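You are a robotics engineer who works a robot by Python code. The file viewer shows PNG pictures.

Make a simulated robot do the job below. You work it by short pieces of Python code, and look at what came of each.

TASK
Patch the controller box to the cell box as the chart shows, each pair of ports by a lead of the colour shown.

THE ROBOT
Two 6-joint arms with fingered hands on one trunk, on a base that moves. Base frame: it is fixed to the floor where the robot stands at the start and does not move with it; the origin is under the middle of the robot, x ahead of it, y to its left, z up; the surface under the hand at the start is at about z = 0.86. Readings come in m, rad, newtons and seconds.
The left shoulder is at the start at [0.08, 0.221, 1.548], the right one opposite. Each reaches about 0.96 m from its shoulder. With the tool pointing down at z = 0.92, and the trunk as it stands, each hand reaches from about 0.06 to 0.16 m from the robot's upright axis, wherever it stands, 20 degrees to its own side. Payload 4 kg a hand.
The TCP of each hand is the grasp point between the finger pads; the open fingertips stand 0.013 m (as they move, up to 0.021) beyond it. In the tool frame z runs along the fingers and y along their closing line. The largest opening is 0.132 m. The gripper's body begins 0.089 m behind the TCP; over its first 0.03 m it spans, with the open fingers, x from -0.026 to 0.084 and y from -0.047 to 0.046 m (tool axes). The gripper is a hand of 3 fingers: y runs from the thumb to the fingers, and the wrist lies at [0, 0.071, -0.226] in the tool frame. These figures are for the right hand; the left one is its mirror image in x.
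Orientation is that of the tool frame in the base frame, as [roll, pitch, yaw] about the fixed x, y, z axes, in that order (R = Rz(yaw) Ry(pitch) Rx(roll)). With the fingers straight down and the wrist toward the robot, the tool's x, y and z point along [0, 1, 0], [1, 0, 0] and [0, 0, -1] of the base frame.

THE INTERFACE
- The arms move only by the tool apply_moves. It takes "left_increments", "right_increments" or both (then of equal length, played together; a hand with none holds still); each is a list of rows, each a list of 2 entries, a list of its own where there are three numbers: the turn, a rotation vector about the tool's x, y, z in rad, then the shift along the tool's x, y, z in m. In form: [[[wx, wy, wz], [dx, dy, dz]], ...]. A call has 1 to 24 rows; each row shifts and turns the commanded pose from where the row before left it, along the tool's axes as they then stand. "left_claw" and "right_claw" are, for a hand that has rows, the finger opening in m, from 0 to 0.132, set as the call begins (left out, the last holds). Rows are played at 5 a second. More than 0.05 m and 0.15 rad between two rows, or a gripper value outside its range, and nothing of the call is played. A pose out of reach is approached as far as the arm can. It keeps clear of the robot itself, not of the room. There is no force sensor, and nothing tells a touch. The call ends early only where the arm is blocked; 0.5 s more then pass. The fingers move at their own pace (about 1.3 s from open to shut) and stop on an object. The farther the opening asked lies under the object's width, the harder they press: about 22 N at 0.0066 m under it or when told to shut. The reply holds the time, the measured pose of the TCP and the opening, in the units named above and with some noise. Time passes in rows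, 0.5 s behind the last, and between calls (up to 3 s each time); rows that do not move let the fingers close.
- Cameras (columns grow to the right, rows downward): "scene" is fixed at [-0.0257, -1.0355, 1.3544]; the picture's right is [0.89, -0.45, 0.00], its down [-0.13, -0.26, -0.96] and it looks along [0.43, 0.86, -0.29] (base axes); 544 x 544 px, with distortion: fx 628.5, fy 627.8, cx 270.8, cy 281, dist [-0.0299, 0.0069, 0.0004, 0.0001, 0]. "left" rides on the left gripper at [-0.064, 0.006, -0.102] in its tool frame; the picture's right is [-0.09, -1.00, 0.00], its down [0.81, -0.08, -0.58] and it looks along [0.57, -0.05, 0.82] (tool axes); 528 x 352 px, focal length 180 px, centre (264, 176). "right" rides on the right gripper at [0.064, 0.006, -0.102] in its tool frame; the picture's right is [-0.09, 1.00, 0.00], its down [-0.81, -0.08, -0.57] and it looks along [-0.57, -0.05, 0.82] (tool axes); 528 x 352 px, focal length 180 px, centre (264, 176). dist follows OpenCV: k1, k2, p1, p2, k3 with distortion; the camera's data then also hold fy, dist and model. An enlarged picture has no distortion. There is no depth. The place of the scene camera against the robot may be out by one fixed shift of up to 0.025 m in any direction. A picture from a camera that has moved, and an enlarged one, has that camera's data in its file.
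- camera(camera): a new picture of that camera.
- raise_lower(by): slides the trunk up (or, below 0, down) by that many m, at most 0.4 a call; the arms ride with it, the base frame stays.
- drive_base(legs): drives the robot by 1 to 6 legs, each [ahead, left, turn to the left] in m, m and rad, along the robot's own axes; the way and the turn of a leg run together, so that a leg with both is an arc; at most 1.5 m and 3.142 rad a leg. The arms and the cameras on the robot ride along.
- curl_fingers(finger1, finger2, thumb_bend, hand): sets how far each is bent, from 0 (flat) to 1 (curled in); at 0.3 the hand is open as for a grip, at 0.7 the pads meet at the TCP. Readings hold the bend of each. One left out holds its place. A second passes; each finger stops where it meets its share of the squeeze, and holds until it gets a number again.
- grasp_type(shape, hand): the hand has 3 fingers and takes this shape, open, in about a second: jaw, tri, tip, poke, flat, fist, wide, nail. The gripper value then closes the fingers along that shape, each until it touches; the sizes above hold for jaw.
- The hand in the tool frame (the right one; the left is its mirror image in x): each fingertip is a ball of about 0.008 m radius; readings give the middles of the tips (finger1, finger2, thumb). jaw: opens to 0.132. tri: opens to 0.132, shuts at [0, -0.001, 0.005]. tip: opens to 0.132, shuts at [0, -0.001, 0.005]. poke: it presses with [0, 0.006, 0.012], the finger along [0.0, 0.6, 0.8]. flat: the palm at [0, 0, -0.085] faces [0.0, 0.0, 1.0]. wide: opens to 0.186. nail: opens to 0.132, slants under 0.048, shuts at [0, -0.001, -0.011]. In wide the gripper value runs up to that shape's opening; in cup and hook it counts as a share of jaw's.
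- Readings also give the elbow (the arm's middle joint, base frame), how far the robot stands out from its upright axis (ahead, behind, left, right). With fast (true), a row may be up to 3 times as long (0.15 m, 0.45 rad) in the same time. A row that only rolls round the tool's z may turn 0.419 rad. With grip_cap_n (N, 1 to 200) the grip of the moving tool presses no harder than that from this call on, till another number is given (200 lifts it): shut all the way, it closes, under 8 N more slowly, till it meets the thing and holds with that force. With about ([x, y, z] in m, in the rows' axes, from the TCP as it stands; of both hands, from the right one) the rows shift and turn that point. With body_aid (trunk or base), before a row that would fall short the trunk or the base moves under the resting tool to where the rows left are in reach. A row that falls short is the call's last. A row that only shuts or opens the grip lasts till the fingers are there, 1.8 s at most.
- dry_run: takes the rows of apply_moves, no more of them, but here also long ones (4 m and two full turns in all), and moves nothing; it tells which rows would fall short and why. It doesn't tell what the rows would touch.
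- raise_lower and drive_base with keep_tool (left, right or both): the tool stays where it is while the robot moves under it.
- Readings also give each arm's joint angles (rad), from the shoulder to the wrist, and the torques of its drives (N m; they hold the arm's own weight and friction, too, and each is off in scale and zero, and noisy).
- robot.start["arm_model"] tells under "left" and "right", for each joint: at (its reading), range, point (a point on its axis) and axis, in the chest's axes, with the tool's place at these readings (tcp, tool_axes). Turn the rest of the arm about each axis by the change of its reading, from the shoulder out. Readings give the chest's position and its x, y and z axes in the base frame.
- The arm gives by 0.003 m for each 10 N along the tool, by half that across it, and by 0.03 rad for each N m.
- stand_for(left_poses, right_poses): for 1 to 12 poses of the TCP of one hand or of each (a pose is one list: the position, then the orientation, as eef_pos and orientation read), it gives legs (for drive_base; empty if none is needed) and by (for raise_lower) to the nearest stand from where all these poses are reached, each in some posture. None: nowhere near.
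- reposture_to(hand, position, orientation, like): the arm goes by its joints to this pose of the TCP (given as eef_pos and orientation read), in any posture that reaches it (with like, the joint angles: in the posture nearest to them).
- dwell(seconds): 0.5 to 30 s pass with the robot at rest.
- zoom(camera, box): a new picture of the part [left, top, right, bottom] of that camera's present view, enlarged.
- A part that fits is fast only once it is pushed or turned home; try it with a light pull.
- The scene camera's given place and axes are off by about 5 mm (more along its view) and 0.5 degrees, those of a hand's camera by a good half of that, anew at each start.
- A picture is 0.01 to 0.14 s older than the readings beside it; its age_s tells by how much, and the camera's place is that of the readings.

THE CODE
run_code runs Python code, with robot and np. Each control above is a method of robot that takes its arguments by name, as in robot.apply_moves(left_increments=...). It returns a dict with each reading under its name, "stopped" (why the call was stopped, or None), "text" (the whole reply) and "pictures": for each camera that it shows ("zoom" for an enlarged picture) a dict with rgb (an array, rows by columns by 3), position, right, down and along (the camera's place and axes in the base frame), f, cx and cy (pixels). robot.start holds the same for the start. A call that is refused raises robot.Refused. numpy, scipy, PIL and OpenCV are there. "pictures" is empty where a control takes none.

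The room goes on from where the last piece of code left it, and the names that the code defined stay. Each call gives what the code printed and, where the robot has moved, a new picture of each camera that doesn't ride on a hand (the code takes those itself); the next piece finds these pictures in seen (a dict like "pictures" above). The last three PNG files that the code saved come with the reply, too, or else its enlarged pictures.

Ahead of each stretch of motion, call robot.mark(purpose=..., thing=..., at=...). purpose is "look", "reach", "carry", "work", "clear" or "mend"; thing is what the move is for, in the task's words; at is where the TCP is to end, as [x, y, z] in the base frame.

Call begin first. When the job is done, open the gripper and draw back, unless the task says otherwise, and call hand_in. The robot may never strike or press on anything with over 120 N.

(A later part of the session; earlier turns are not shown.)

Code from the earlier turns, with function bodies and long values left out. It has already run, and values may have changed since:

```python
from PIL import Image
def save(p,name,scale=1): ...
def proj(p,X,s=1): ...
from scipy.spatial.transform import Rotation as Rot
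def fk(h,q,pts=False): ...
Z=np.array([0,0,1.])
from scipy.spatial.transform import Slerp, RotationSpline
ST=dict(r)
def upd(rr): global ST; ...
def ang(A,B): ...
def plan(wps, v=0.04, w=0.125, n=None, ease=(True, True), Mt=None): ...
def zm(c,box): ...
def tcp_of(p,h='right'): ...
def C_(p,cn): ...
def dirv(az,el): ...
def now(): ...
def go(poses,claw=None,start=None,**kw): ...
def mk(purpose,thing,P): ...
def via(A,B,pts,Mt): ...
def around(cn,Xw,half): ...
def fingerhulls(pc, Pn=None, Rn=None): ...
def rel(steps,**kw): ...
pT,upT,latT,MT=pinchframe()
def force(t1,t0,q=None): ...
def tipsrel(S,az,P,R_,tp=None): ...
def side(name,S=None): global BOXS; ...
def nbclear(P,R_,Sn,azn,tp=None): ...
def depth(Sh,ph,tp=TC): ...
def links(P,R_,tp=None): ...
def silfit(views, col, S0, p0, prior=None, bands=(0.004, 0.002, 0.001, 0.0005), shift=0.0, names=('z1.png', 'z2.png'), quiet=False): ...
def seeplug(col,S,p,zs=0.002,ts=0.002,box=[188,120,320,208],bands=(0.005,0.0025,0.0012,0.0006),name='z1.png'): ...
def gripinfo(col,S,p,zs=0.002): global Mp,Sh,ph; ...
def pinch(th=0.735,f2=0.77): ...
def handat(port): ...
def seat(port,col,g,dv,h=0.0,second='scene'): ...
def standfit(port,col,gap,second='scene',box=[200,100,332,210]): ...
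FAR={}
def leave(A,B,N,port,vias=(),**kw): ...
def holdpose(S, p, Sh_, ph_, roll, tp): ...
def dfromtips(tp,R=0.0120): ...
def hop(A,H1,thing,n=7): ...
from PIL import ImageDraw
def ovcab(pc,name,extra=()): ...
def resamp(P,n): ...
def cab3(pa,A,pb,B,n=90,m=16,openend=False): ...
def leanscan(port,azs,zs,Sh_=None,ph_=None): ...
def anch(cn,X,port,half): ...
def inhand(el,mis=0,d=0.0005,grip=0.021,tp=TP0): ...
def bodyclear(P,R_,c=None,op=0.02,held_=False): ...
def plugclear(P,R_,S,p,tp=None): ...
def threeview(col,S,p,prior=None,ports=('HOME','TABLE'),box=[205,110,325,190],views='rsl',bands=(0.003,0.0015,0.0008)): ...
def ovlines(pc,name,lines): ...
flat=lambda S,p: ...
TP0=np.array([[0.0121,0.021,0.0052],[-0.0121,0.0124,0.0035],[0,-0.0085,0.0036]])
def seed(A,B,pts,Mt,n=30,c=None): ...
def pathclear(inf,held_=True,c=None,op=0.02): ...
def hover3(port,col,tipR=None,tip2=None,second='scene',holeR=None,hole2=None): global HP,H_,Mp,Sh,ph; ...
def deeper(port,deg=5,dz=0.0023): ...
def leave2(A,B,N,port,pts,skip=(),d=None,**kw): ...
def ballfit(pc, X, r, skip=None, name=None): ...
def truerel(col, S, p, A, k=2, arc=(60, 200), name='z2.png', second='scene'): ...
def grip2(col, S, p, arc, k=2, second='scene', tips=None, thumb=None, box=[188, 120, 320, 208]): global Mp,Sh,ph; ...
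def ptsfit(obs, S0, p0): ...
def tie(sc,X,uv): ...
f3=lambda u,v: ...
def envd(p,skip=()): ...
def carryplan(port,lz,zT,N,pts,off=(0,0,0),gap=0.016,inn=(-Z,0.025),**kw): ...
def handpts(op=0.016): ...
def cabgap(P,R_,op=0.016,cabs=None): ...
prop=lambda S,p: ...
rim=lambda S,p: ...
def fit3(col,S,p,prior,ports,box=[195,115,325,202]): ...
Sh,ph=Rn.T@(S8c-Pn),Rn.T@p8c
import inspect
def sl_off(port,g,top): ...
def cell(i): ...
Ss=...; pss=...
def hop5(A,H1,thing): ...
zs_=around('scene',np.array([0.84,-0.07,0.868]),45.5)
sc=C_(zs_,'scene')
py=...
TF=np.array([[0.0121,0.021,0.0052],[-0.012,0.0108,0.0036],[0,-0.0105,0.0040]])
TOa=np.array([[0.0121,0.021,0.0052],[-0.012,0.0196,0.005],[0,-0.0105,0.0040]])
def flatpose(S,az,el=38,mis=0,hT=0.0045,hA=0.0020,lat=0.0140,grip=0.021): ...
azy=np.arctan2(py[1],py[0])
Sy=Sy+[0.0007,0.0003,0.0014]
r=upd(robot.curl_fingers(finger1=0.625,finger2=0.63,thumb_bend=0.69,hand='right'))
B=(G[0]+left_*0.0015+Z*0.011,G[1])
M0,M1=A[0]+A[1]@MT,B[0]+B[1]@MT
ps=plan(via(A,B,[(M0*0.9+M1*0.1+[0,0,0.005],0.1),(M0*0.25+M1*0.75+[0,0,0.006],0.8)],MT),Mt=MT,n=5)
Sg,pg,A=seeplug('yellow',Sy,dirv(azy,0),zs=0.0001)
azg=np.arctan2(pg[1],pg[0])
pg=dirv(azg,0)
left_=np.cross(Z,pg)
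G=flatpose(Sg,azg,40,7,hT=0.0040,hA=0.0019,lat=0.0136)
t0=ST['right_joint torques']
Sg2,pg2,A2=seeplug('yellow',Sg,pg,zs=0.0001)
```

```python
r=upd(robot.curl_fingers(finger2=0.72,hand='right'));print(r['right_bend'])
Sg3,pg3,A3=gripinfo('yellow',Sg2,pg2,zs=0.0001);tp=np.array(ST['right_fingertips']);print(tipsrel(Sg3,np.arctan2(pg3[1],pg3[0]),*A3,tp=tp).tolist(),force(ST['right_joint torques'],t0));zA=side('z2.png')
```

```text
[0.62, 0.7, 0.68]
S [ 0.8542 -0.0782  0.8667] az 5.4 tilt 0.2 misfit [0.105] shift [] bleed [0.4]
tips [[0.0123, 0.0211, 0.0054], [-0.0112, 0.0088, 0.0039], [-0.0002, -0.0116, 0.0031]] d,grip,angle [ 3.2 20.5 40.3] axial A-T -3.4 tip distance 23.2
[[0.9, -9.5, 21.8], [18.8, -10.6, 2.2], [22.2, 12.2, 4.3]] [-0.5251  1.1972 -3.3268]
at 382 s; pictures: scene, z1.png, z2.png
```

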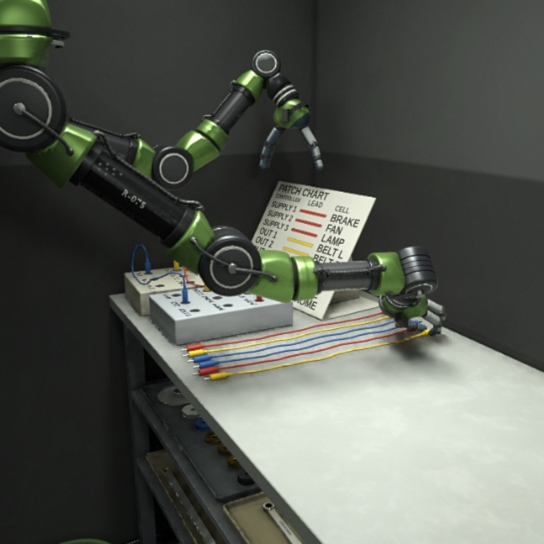

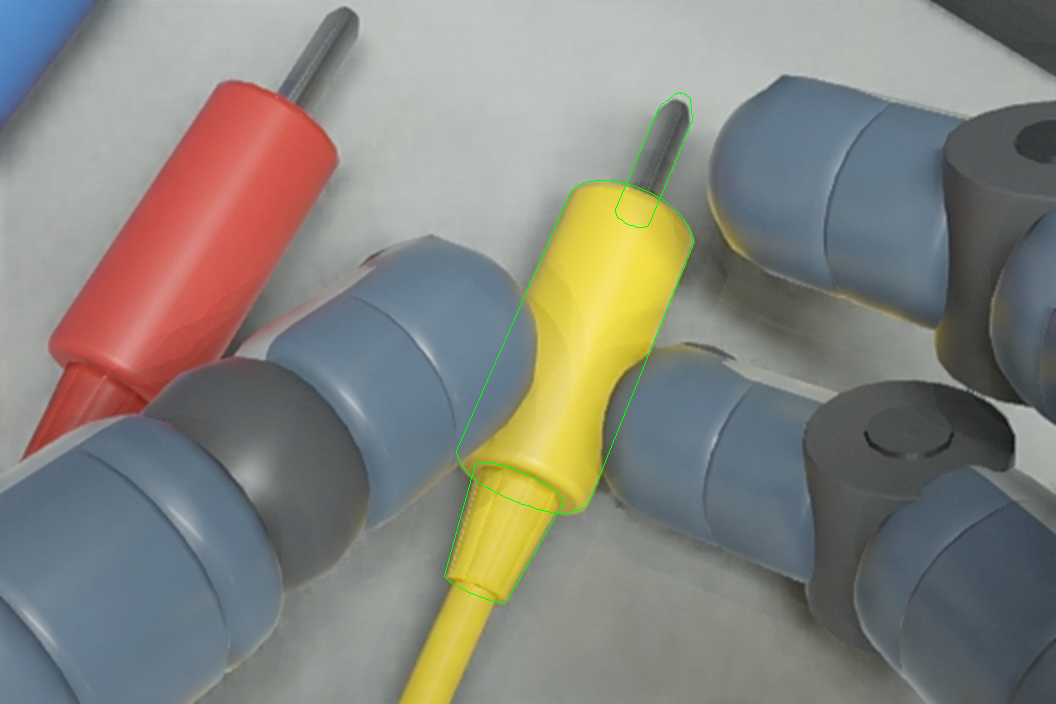

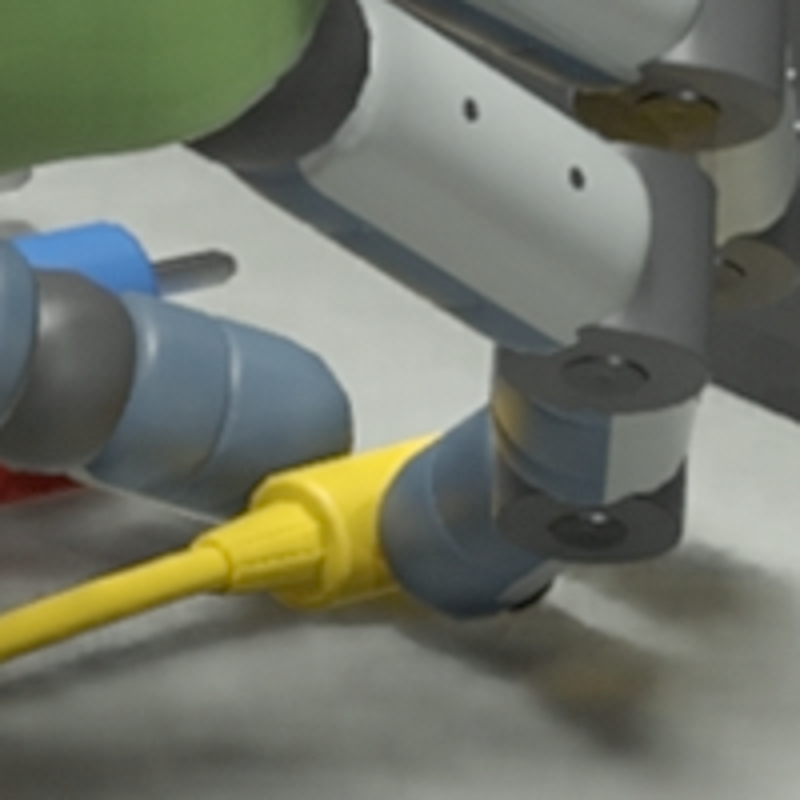

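```python
def support(col,S0,p0,z,box=[165,100,300,190],name='z3.png'):
    zw=zm('right',box);rc=C_(zw,'right');Pn,Rn=tcp_of(zw)
    return silfit([(rc,fingerhulls(rc,Pn,Rn))],col,S0,p0,prior=lambda S_,p_:[p_[2]/0.0005*0.3,(S_[2]-z)/0.00005*0.3],bands=(0.004,0.0025,0.0012,0.0006),names=(name,))
Ss,pss=support('red',Ss,pss,Sg3[2])
pt_=dirv(np.radians(9),0);St=Ss-pss*0.018+pt_*0.020+[0,0,0.012]
H1=holdpose(St+[0,0,0.001],pt_,Sh,ph,6,tp);a,b=inhand(37,0,d=0.0);Gf=holdpose(St,pt_,a,b,6,TP0);print((Gf[0]-H1[0])*1e3,np.degrees(ang(H1[1],Gf[1])))
hop5((A3[0]-[0,0,0.001],A3[1]),H1,'second yellow lead, far plug (onto the red plug for a deeper grip)')
S6,p6,A=seeplug('yellow',St,pt_,zs=0.001,ts=0.03,box=[188,110,332,206]);zA=side('z2.png',St+[-0.015,0,0.0]);print(np.round(depth(A[1].T@(S6-A[0]),A[1].T@p6,np.array(ST['right_fingertips'])),1),(S6-St)*1e3)
```

```text
S [ 0.8444 -0.0466  0.8666] az 1.7 tilt -0.0 misfit [0.122] shift [] bleed [0.7]
[-1.8818  2.4779 -4.7594] 5.252183821382086
t 383.6 err [-0.8144  0.1346  0.2692] mm [-0.0012 -0.0035 -0.0036] w 0.0176 cz 1.3314
[[0.0123, 0.0211, 0.0054], [-0.0118, 0.0101, 0.0047], [-0.0007, -0.0101, 0.0044]] tip distance 23.1
S [ 0.8466 -0.0448  0.8801] az 7.7 tilt 3.4 misfit [0.115] shift [] bleed [0.6]
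[ 4.1 20.8 43.7] [ 0.358  -0.738   1.4776]
at 384 s; pictures: scene, z3.png, z1.png, z2.png
```

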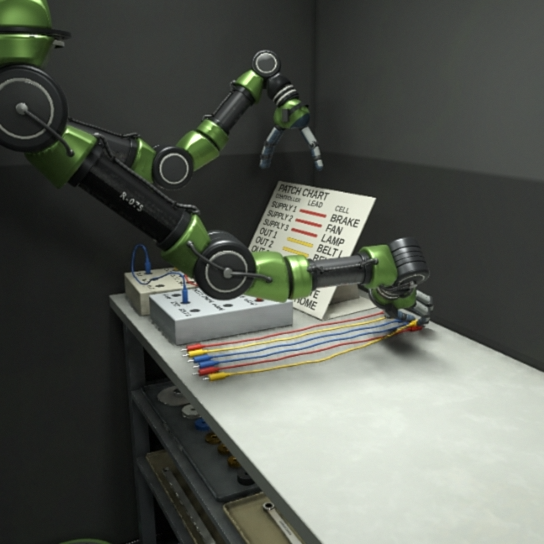

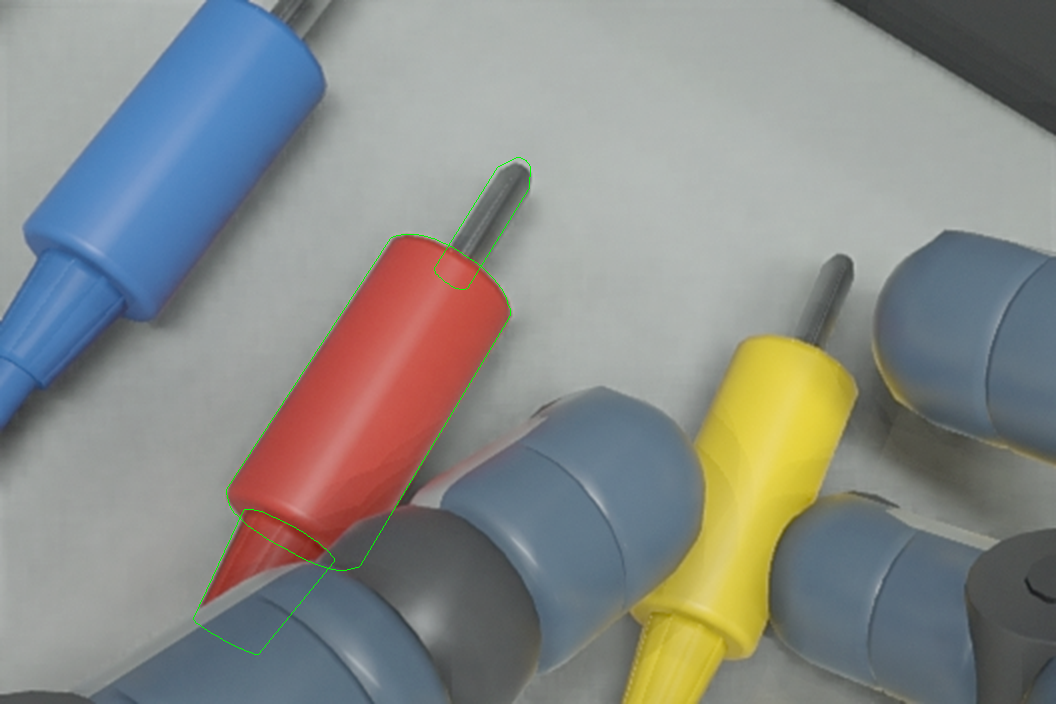

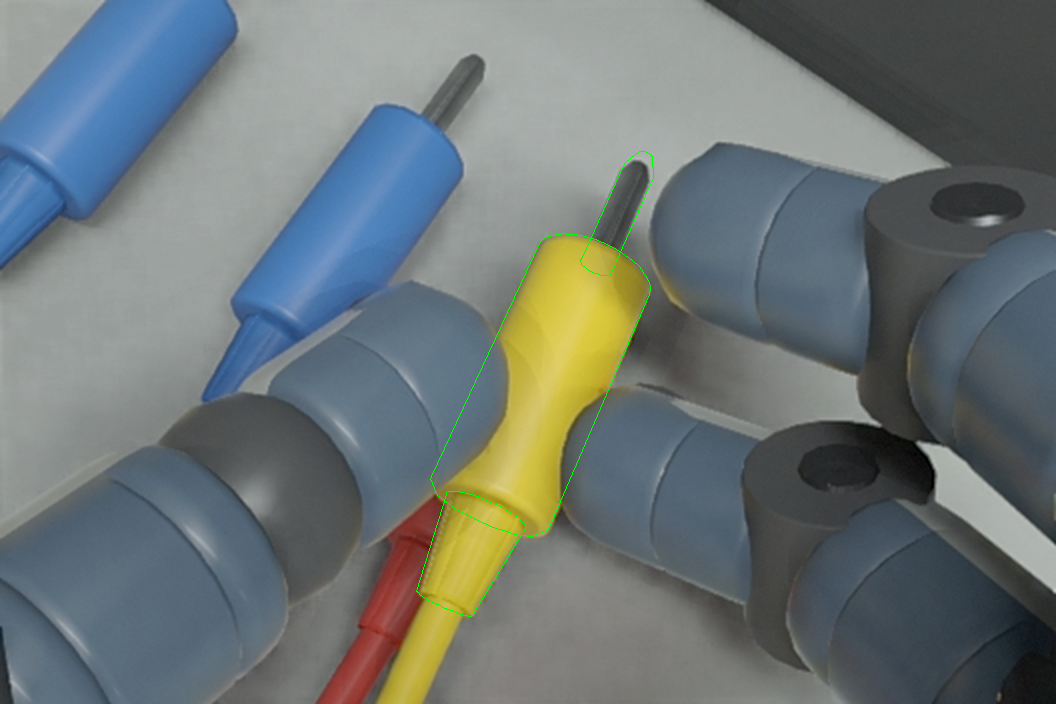

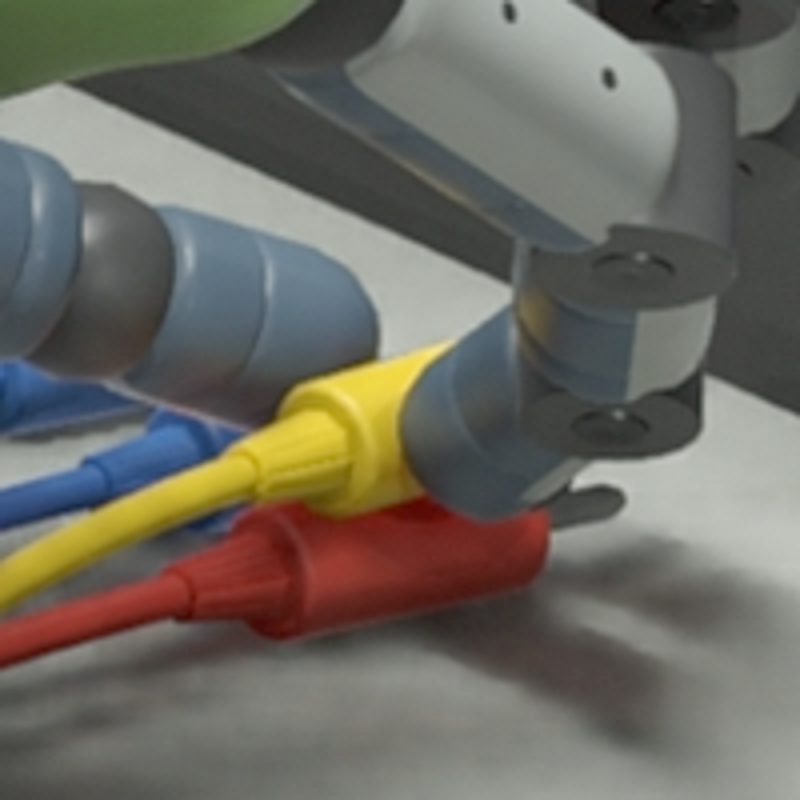

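```python
pt2=dirv(np.radians(8),0);St2=np.r_[St[:2]+[0.0003,-0.0002],0.8785];a,b=inhand(37,0,d=-0.0002);Gf=holdpose(St2,pt2,a,b,6,TP0);print((Gf[0]-A[0])*1e3,tipsrel(St2,np.radians(8),*Gf,tp=TP0).tolist(),tipsrel(St2,np.radians(8),*A,tp=ST['right_fingertips']).tolist())
sl=Slerp([0,1],Rot.from_matrix([A[1],Gf[1]]));M0,M1=A[0]+A[1]@MT,Gf[0]+Gf[1]@MT;ps=[(M0+(M1-M0)*u-R_@MT,R_) for u in(0.15,0.65,1) for R_ in sl([u]).as_matrix()]
mk('reach','second yellow lead, far plug (deeper grip)',Gf[0]);t0=ST['right_joint torques'];go(ps,start=A,claw=0.017);print(force(ST['right_joint torques'],t0),ST['right_fingertips'])
S7,p7,A=seeplug('yellow',St2,pt2,zs=0.0003,ts=0.03,box=[188,110,332,206]);zA=side('z2.png');print(np.round(depth(A[1].T@(S7-A[0]),A[1].T@p7,TP0),1),tipsrel(S7,np.arctan2(p7[1],p7[0]),*A,tp=ST['right_fingertips']).tolist())
```

```text
[-0.1334  2.2359 -5.8056] [[4.1, -8.5, 18.4], [20.6, -11.5, -1.2], [21.1, 12.5, 1.3]] [[2.4, -8.9, 23.6], [19.4, -11.4, 3.4], [22.6, 11.3, 5.6]]
t 384.8 err [ 0.546  -0.4392  0.933 ] mm [0.0021 0.0057 0.0041] w 0.0167 cz 1.3314
[ 0.3063 -0.18   -0.0785] [[0.012, 0.0184, 0.0059], [-0.0126, 0.0156, 0.0051], [-0.0002, -0.0174, 0.0055]]
S [ 0.8461 -0.0419  0.8786] az 10.9 tilt 0.5 misfit [0.108] shift [] bleed [0.2]
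[-1.5 21.4 37.6] [[5.3, -7.2, 15.3], [19.8, -14.7, -3.3], [22.2, 20.4, -4.3]]
at 385 s; pictures: scene, z1.png, z2.png
```

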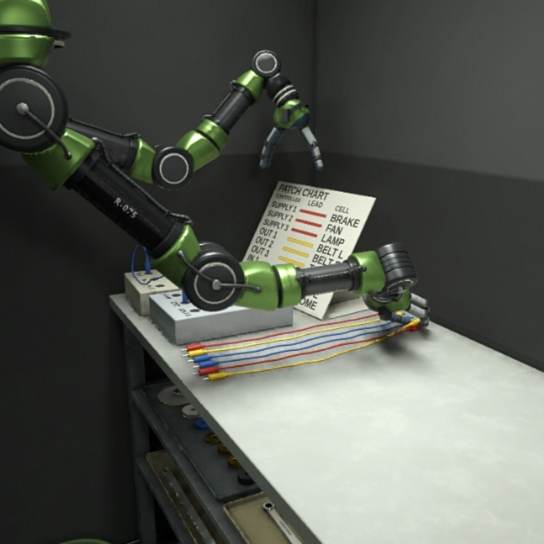

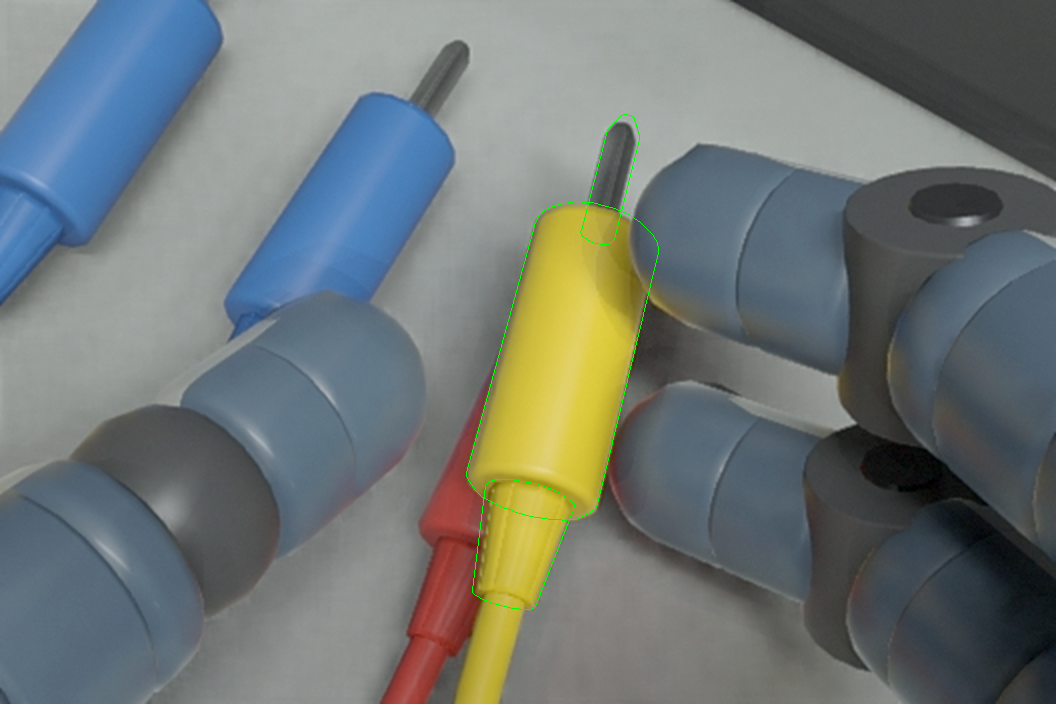

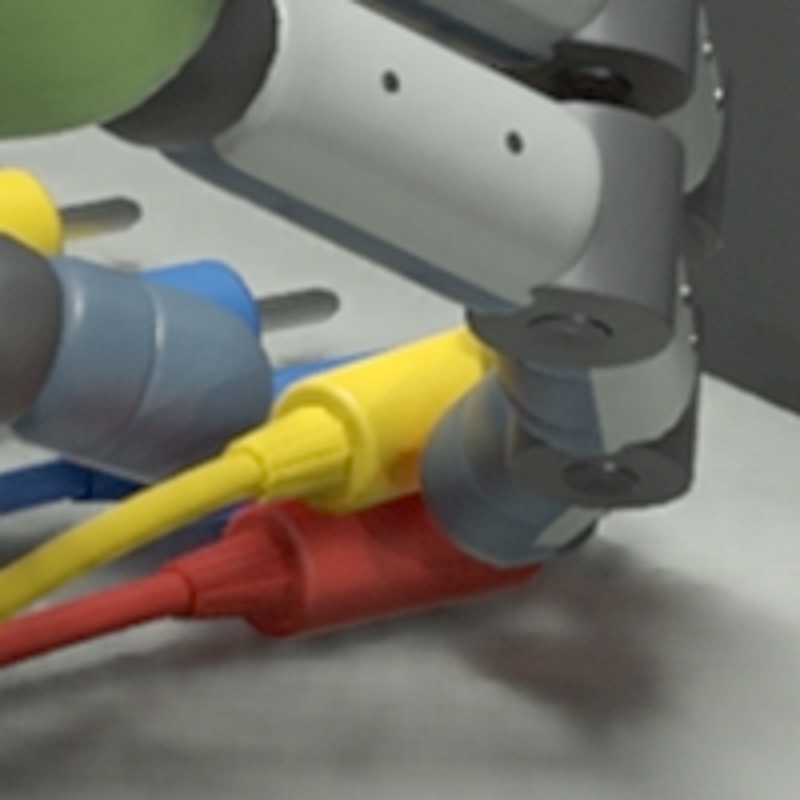

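```python
for k in range(4):
    Pn,Rn=now();print((Pn-Gf[0])*1e3,Rot.from_matrix(Rn@Gf[1].T).as_rotvec(),tipsrel(S7,np.arctan2(p7[1],p7[0]),Pn,Rn,tp=TP0).tolist())
print((np.array(ST['right_eef_pos'])-Gf[0])*1e3,Rn.T@Z)
p_,R_=fk('right',np.array(ST['right_joint angles']));print((p_-Gf[0])*1e3)
```

```text
[-0.7685  1.0217 -1.6837] [0.0025 0.007  0.0029] [[5.0, -9.5, 16.5], [21.7, -11.7, -3.0], [21.1, 12.3, -0.4]]
[-0.7685  1.0217 -1.6837] [0.0025 0.007  0.0029] [[5.0, -9.5, 16.5], [21.7, -11.7, -3.0], [21.1, 12.3, -0.4]]
[-0.7685  1.0217 -1.6837] [0.0025 0.007  0.0029] [[5.0, -9.5, 16.5], [21.7, -11.7, -3.0], [21.1, 12.3, -0.4]]
[-0.7685  1.0217 -1.6837] [0.0025 0.007  0.0029] [[5.0, -9.5, 16.5], [21.7, -11.7, -3.0], [21.1, 12.3, -0.4]]
[ 0.546  -0.4392  0.933 ] [ 0.7402  0.3007 -0.6014]
[   -8.576   -169.4943 -1326.4774]
at 385 s; pictures: 1634_zoom.png, 1635_zoom.png, 1636_zoom.png
```

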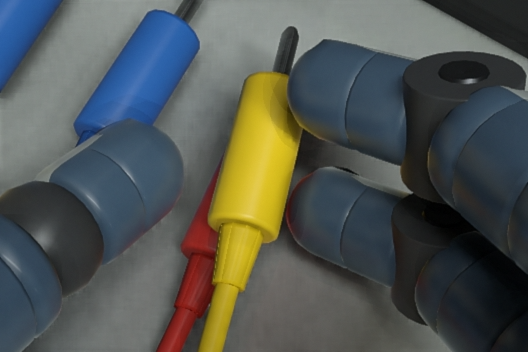

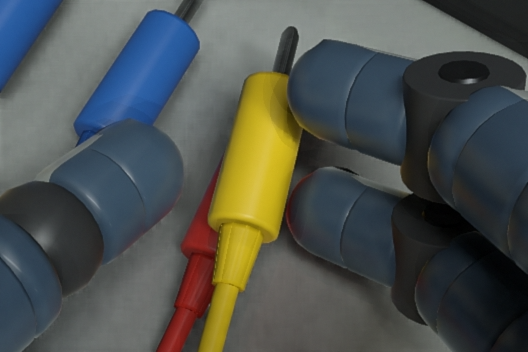

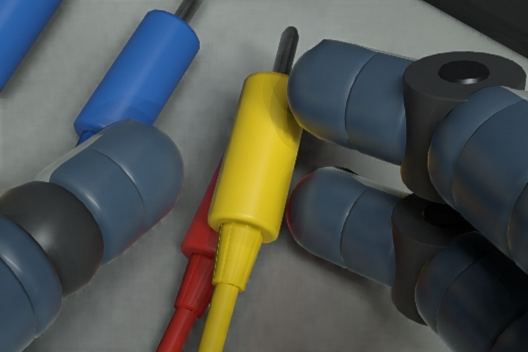

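```python
rel([[0,0,0.0013]]);A=now();print(np.round(depth(A[1].T@(S7-A[0]),A[1].T@p7,TP0),1))
pinch(th=0.715,f2=0.715);tp=np.array(ST['right_fingertips'])
S8,p8,A=seeplug('yellow',S7,p7,zs=0.0005,ts=0.03,box=[188,110,332,206]);zA=side('z2.png');Sh,ph=A[1].T@(S8-A[0]),A[1].T@p8;Mp=Sh+ph*((((tp[1]+tp[2])/2)-Sh)@ph)
print(tp.tolist(),'tip distance %.1f'%(np.linalg.norm(tp[1]-tp[2])*1e3),np.round(depth(Sh,ph,tp),1),'axial %.1f'%((tp[2]-tp[1])@ph*1e3),'finger 1 over shoulder %.1f'%((Sh-tp[0])@ph*1e3-8.4),tipsrel(S8,np.arctan2(p8[1],p8[0]),*A,tp=tp).tolist())
```

```text
t 385.5 None moved [ 0.2986 -0.2859  0.3985] asked [0.  0.  1.3] [[0.0118, 0.0171, 0.0052], [-0.0119, 0.0174, 0.0057], [0.0003, -0.0174, 0.0049]] [0.65, 0.65, 0.65] [0.92, 20.18, -1.22, 7.77, 0.6, 0.39, 0.0]
[-1.1 21.2 37.6]
t 386.5 [0.62, 0.65, 0.73]
S [ 0.8485 -0.0439  0.8823] az 19.4 tilt 7.5 misfit [0.139] shift [] bleed [-0.1]
[[0.0123, 0.0207, 0.0062], [-0.0119, 0.0159, 0.0069], [-0.0006, -0.0054, 0.0021]] tip distance 24.6 [-1.5 20.4 44.7] axial 0.4 finger 1 over shoulder -4.6 [[5.5, -8.0, 13.3], [19.9, -11.5, -6.5], [20.1, 12.7, -1.7]]
at 388 s; pictures: scene, z1.png, z2.png
```

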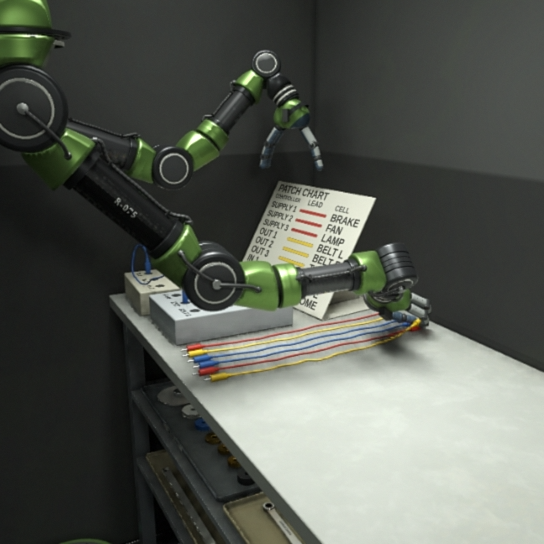

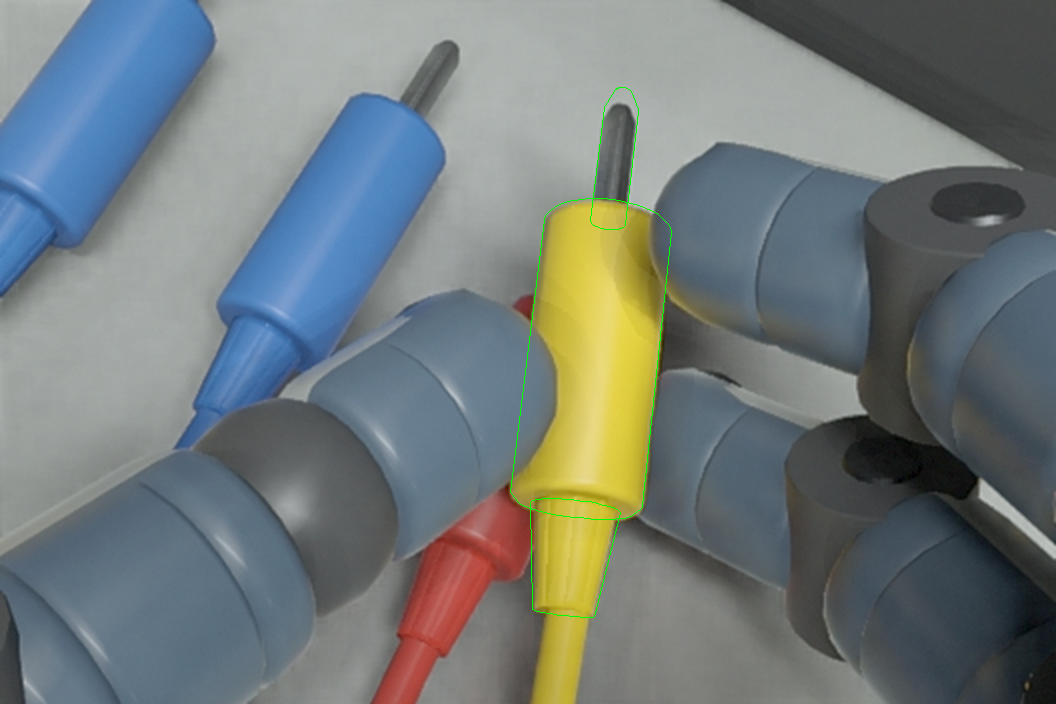

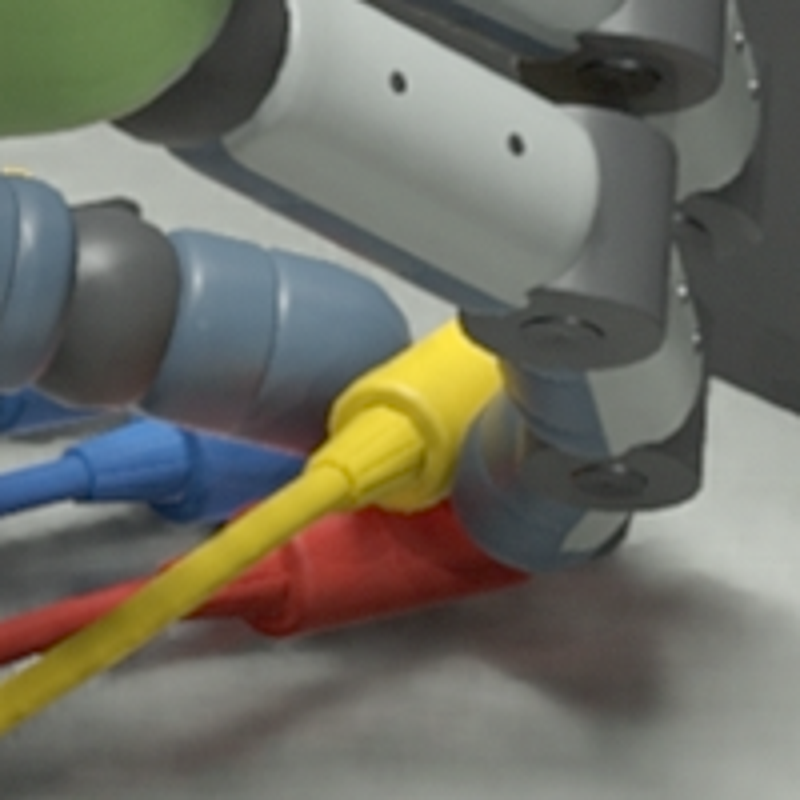

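```python
def scene_at(col,Sref,pref,X,half=45.5):
    # scene camera shifted so that a lying plug appears where the hand camera has it
    zs_=around('scene',X,half);sc=C_(zs_,'scene');return sc
sc=scene_at('red',Ss,pss,np.array([0.835,-0.047,0.872]))
Pn,Rn=A;hl=fingerhulls(sc,Pn,Rn)
dk=Ss-np.array([0.844,-0.0458,0.865]);print(dk);sc2=dict(sc,position=sc['position']+dk)
z_=zm('right',[188,110,332,206]);rc=C_(z_,'right')
S9,p9=silfit([(rc,fingerhulls(rc,Pn,Rn)),(sc2,fingerhulls(sc2,Pn,Rn))],'yellow',S8,p8,prior=lambda S,p:[0],bands=(0.003,0.0015,0.0008),names=('z1.png','z2.png'))
print(np.round(depth(Rn.T@(S9-Pn),Rn.T@p9,tp),1))
im=Image.open('z2.png').convert('RGB');dr=ImageDraw.Draw(im)
for t_,r_ in zip(tp,(0.0077,0.0077,0.0092)):
    X=Pn+Rn@t_;c=proj(sc2,X,2);R_=r_*sc2['f']*2/((X-sc2['position'])@sc2['along']);dr.ellipse([c[0]-R_,c[1]-R_,c[0]+R_,c[1]+R_],outline=(255,0,255))
im.crop((380,360,720,660)).resize((1020,900),Image.BICUBIC).save('z2.png')
```

```text
[ 0.0004 -0.0008  0.0016]
S [ 0.85   -0.045   0.8796] az 19.9 tilt -1.3 misfit [0.17, 0.477] shift [0. 0.] bleed [0.9 2.8]
[-2.3 21.  36. ]
at 388 s; pictures: z1.png, z2.png
```

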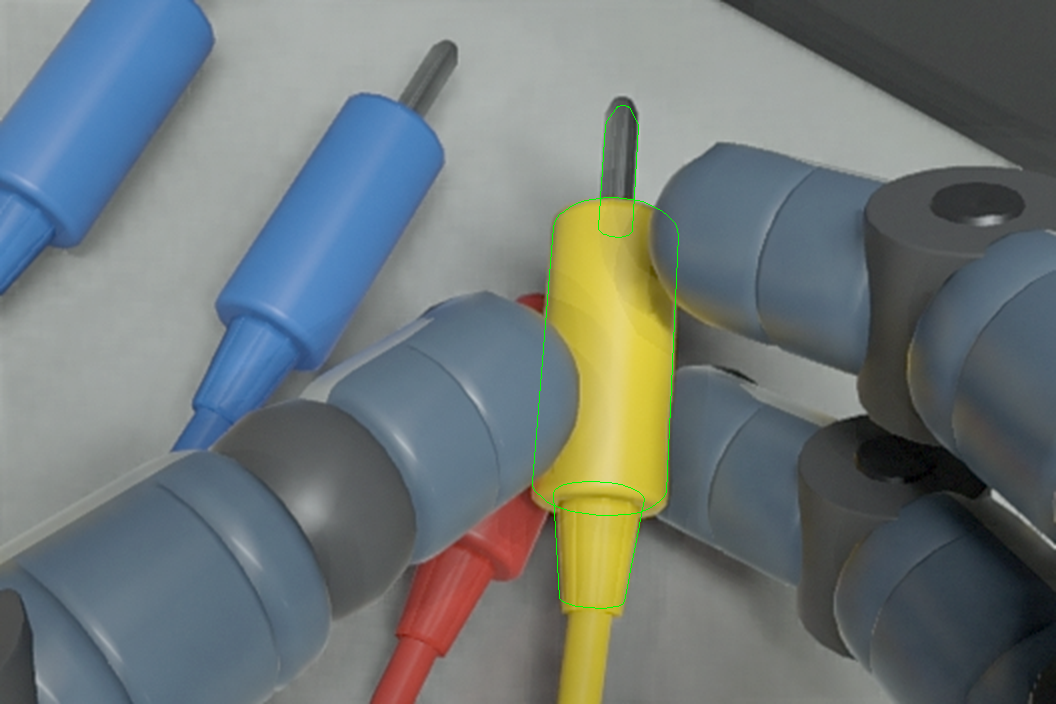

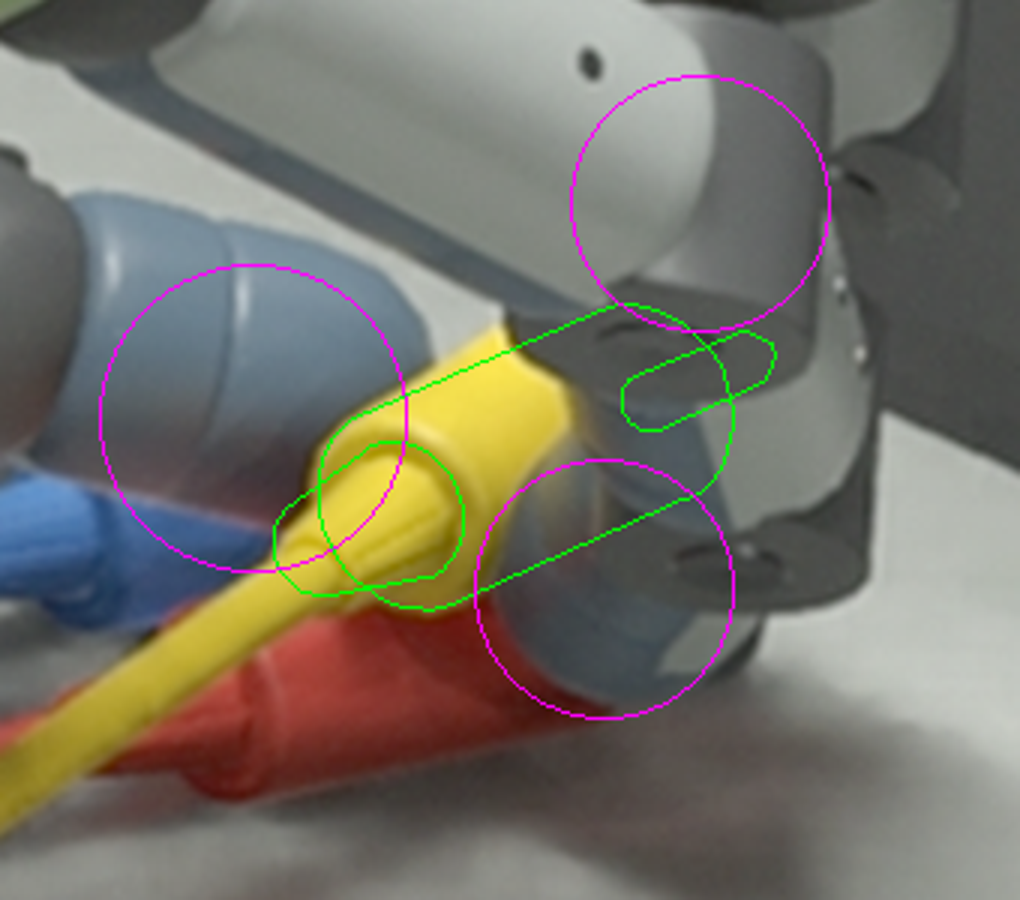

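```python
r=upd(robot.curl_fingers(finger2=0.72,thumb_bend=0.69,hand='right'));print(r['right_bend'],r['right_fingertips']);tp=np.array(ST['right_fingertips'])
S8,p8,A=seeplug('yellow',S7,p7,zs=0.0005,ts=0.03,box=[188,110,332,206]);zA=side('z2.png');Sh,ph=A[1].T@(S8-A[0]),A[1].T@p8
print('tip distance %.1f'%(np.linalg.norm(tp[1]-tp[2])*1e3),np.round(depth(Sh,ph,tp),1),tipsrel(S8,np.arctan2(p8[1],p8[0]),*A,tp=tp).tolist())
```

```text
[0.62, 0.67, 0.72] [[0.0123, 0.0207, 0.0062], [-0.0124, 0.0131, 0.0063], [-0.0003, -0.0073, 0.0033]]
S [ 0.8503 -0.0421  0.8815] az 20.0 tilt 7.0 misfit [0.239] shift [] bleed [1.6]
tip distance 23.9 [-1.7 22.8 44.2] [[8.0, -9.2, 14.2], [23.5, -9.9, -6.4], [21.5, 13.5, -1.8]]
at 390 s; pictures: scene, z1.png, z2.png
```

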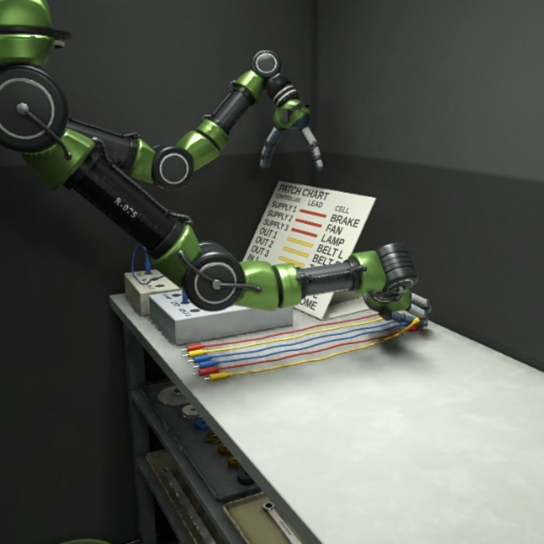

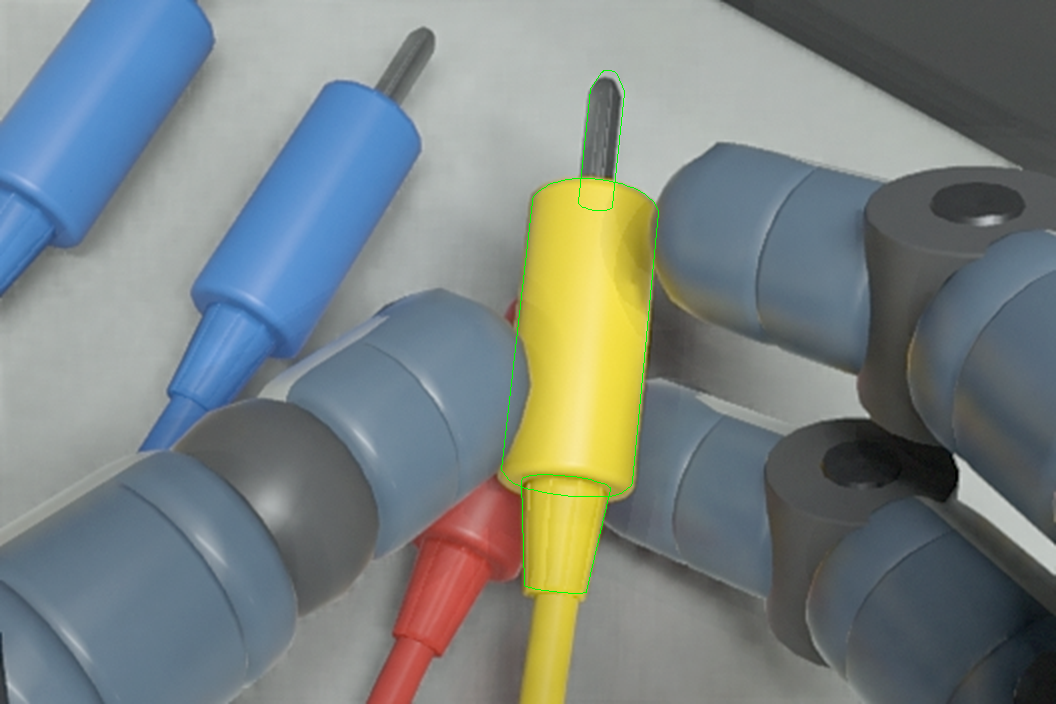

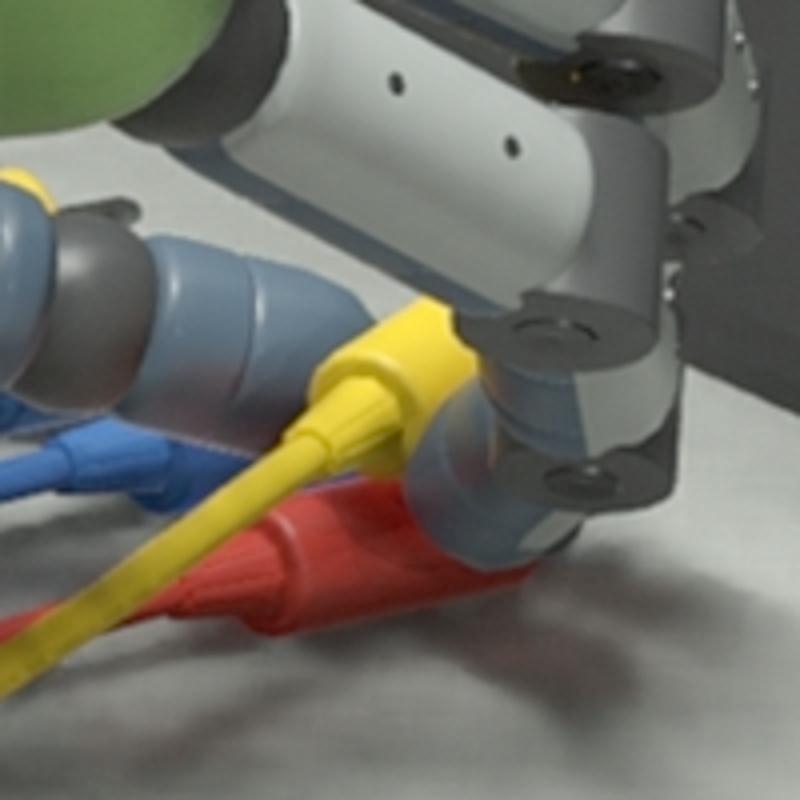

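```python
z_=zm('right',[188,110,332,206]);save(z_,'z1.png',2);zA=side('z2.png');print(robot.camera(camera='right')['text'][:200])
```

```text
taken
at 390 s; pictures: z1.png, z2.png
```

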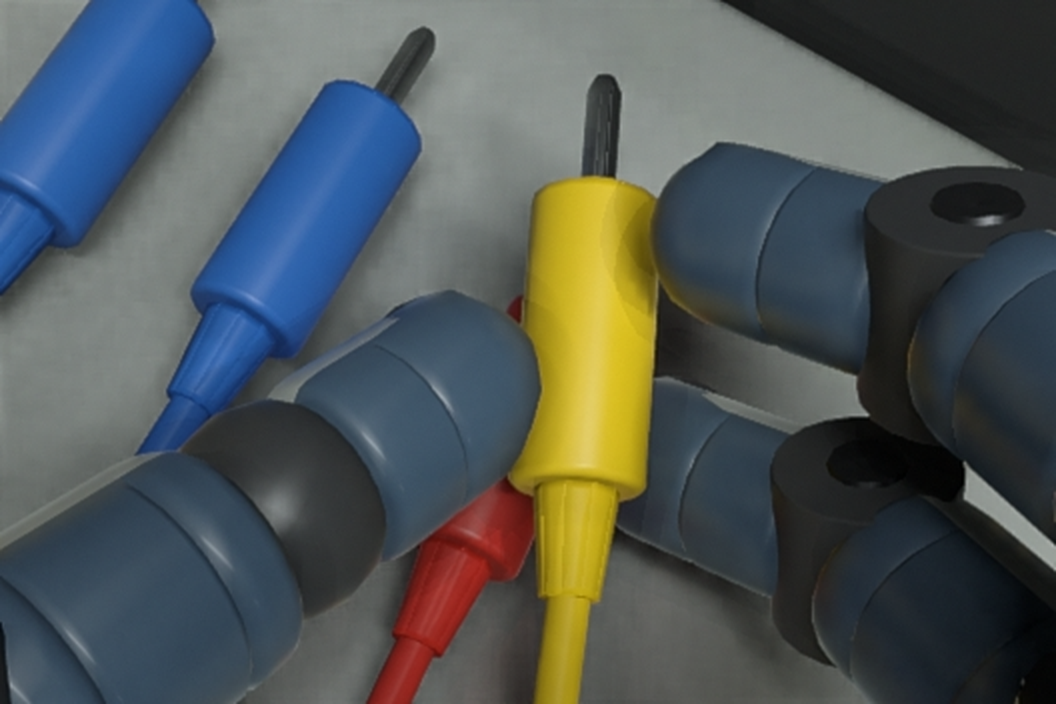

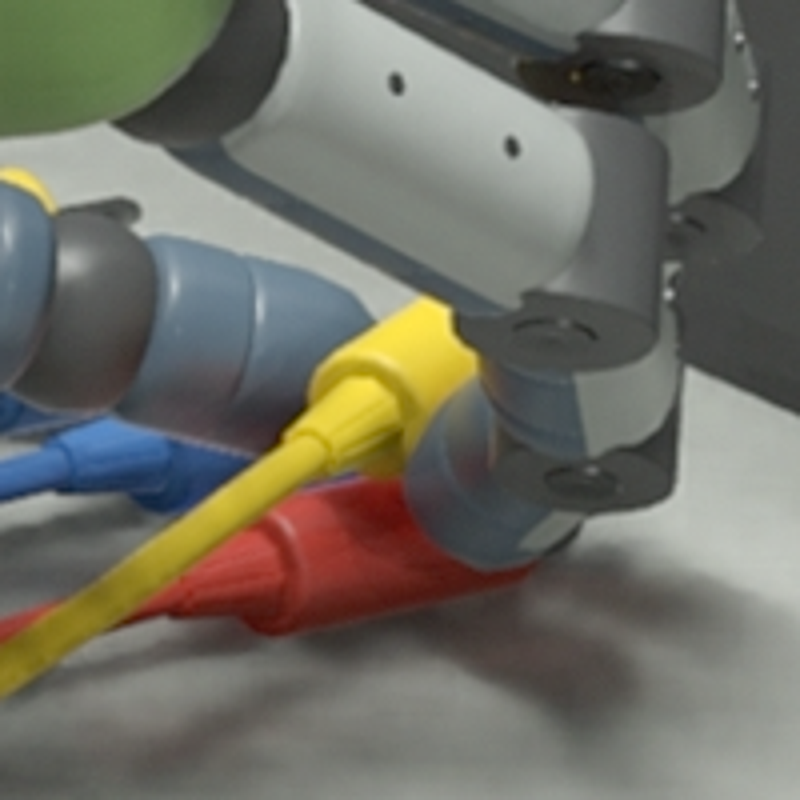

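```python
mk('mend','second yellow lead, far plug (centre the grip)',now()[0]+[0,0,0.001])
r=upd(robot.curl_fingers(finger2=0.64,hand='right'));print(r['right_bend'],r['right_fingertips']);tp=np.array(ST['right_fingertips'])
```

```text
[0.62, 0.64, 0.69] [[0.0123, 0.0207, 0.0062], [-0.012, 0.018, 0.0048], [0.0005, -0.0121, 0.0041]]
at 390 s; pictures: scene, 1655_zoom.png
```

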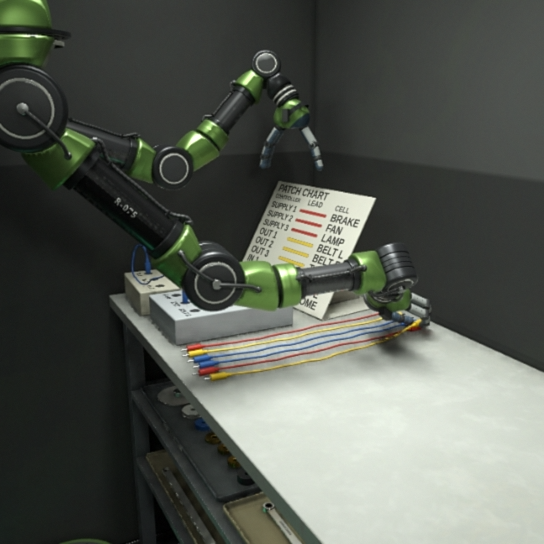

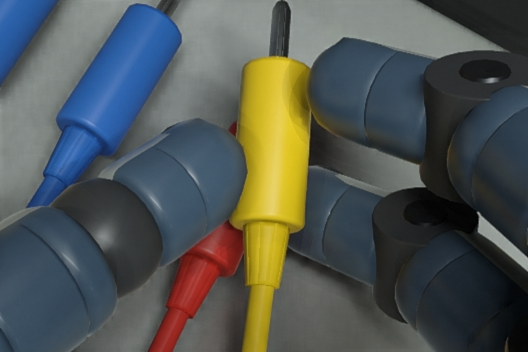

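```python
S8,p8,A=seeplug('yellow',S7,p7,zs=0.0005,ts=0.03,box=[188,110,332,206]);zA=side('z2.png');print(np.round(depth(A[1].T@(S8-A[0]),A[1].T@p8,TP0),1),tipsrel(S8,np.arctan2(p8[1],p8[0]),*A,tp=tp).tolist());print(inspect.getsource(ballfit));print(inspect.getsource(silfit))
```

```text
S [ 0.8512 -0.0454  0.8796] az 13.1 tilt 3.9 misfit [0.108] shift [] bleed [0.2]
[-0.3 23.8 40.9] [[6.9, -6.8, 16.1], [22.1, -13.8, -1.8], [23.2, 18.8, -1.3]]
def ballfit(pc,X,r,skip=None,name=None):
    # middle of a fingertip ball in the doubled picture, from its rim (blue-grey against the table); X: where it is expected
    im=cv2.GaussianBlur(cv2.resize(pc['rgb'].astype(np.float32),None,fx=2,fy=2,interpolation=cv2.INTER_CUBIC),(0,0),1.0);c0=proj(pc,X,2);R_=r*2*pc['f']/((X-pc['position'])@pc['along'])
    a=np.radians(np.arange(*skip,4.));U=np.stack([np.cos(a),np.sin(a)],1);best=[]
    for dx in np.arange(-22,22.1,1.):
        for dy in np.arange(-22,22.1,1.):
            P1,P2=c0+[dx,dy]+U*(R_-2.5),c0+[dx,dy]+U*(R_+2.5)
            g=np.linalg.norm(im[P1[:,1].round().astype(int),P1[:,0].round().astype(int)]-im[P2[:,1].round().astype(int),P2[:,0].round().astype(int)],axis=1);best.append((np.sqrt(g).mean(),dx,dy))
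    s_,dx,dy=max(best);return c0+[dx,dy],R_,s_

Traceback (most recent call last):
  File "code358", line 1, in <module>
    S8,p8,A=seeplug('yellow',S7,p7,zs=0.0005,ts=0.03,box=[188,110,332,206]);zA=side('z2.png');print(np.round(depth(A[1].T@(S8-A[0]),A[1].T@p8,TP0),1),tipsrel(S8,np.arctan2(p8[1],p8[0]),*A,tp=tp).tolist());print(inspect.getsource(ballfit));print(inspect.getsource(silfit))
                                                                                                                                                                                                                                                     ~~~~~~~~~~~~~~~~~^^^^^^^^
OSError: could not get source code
at 391 s; pictures: z1.png, z2.png
```

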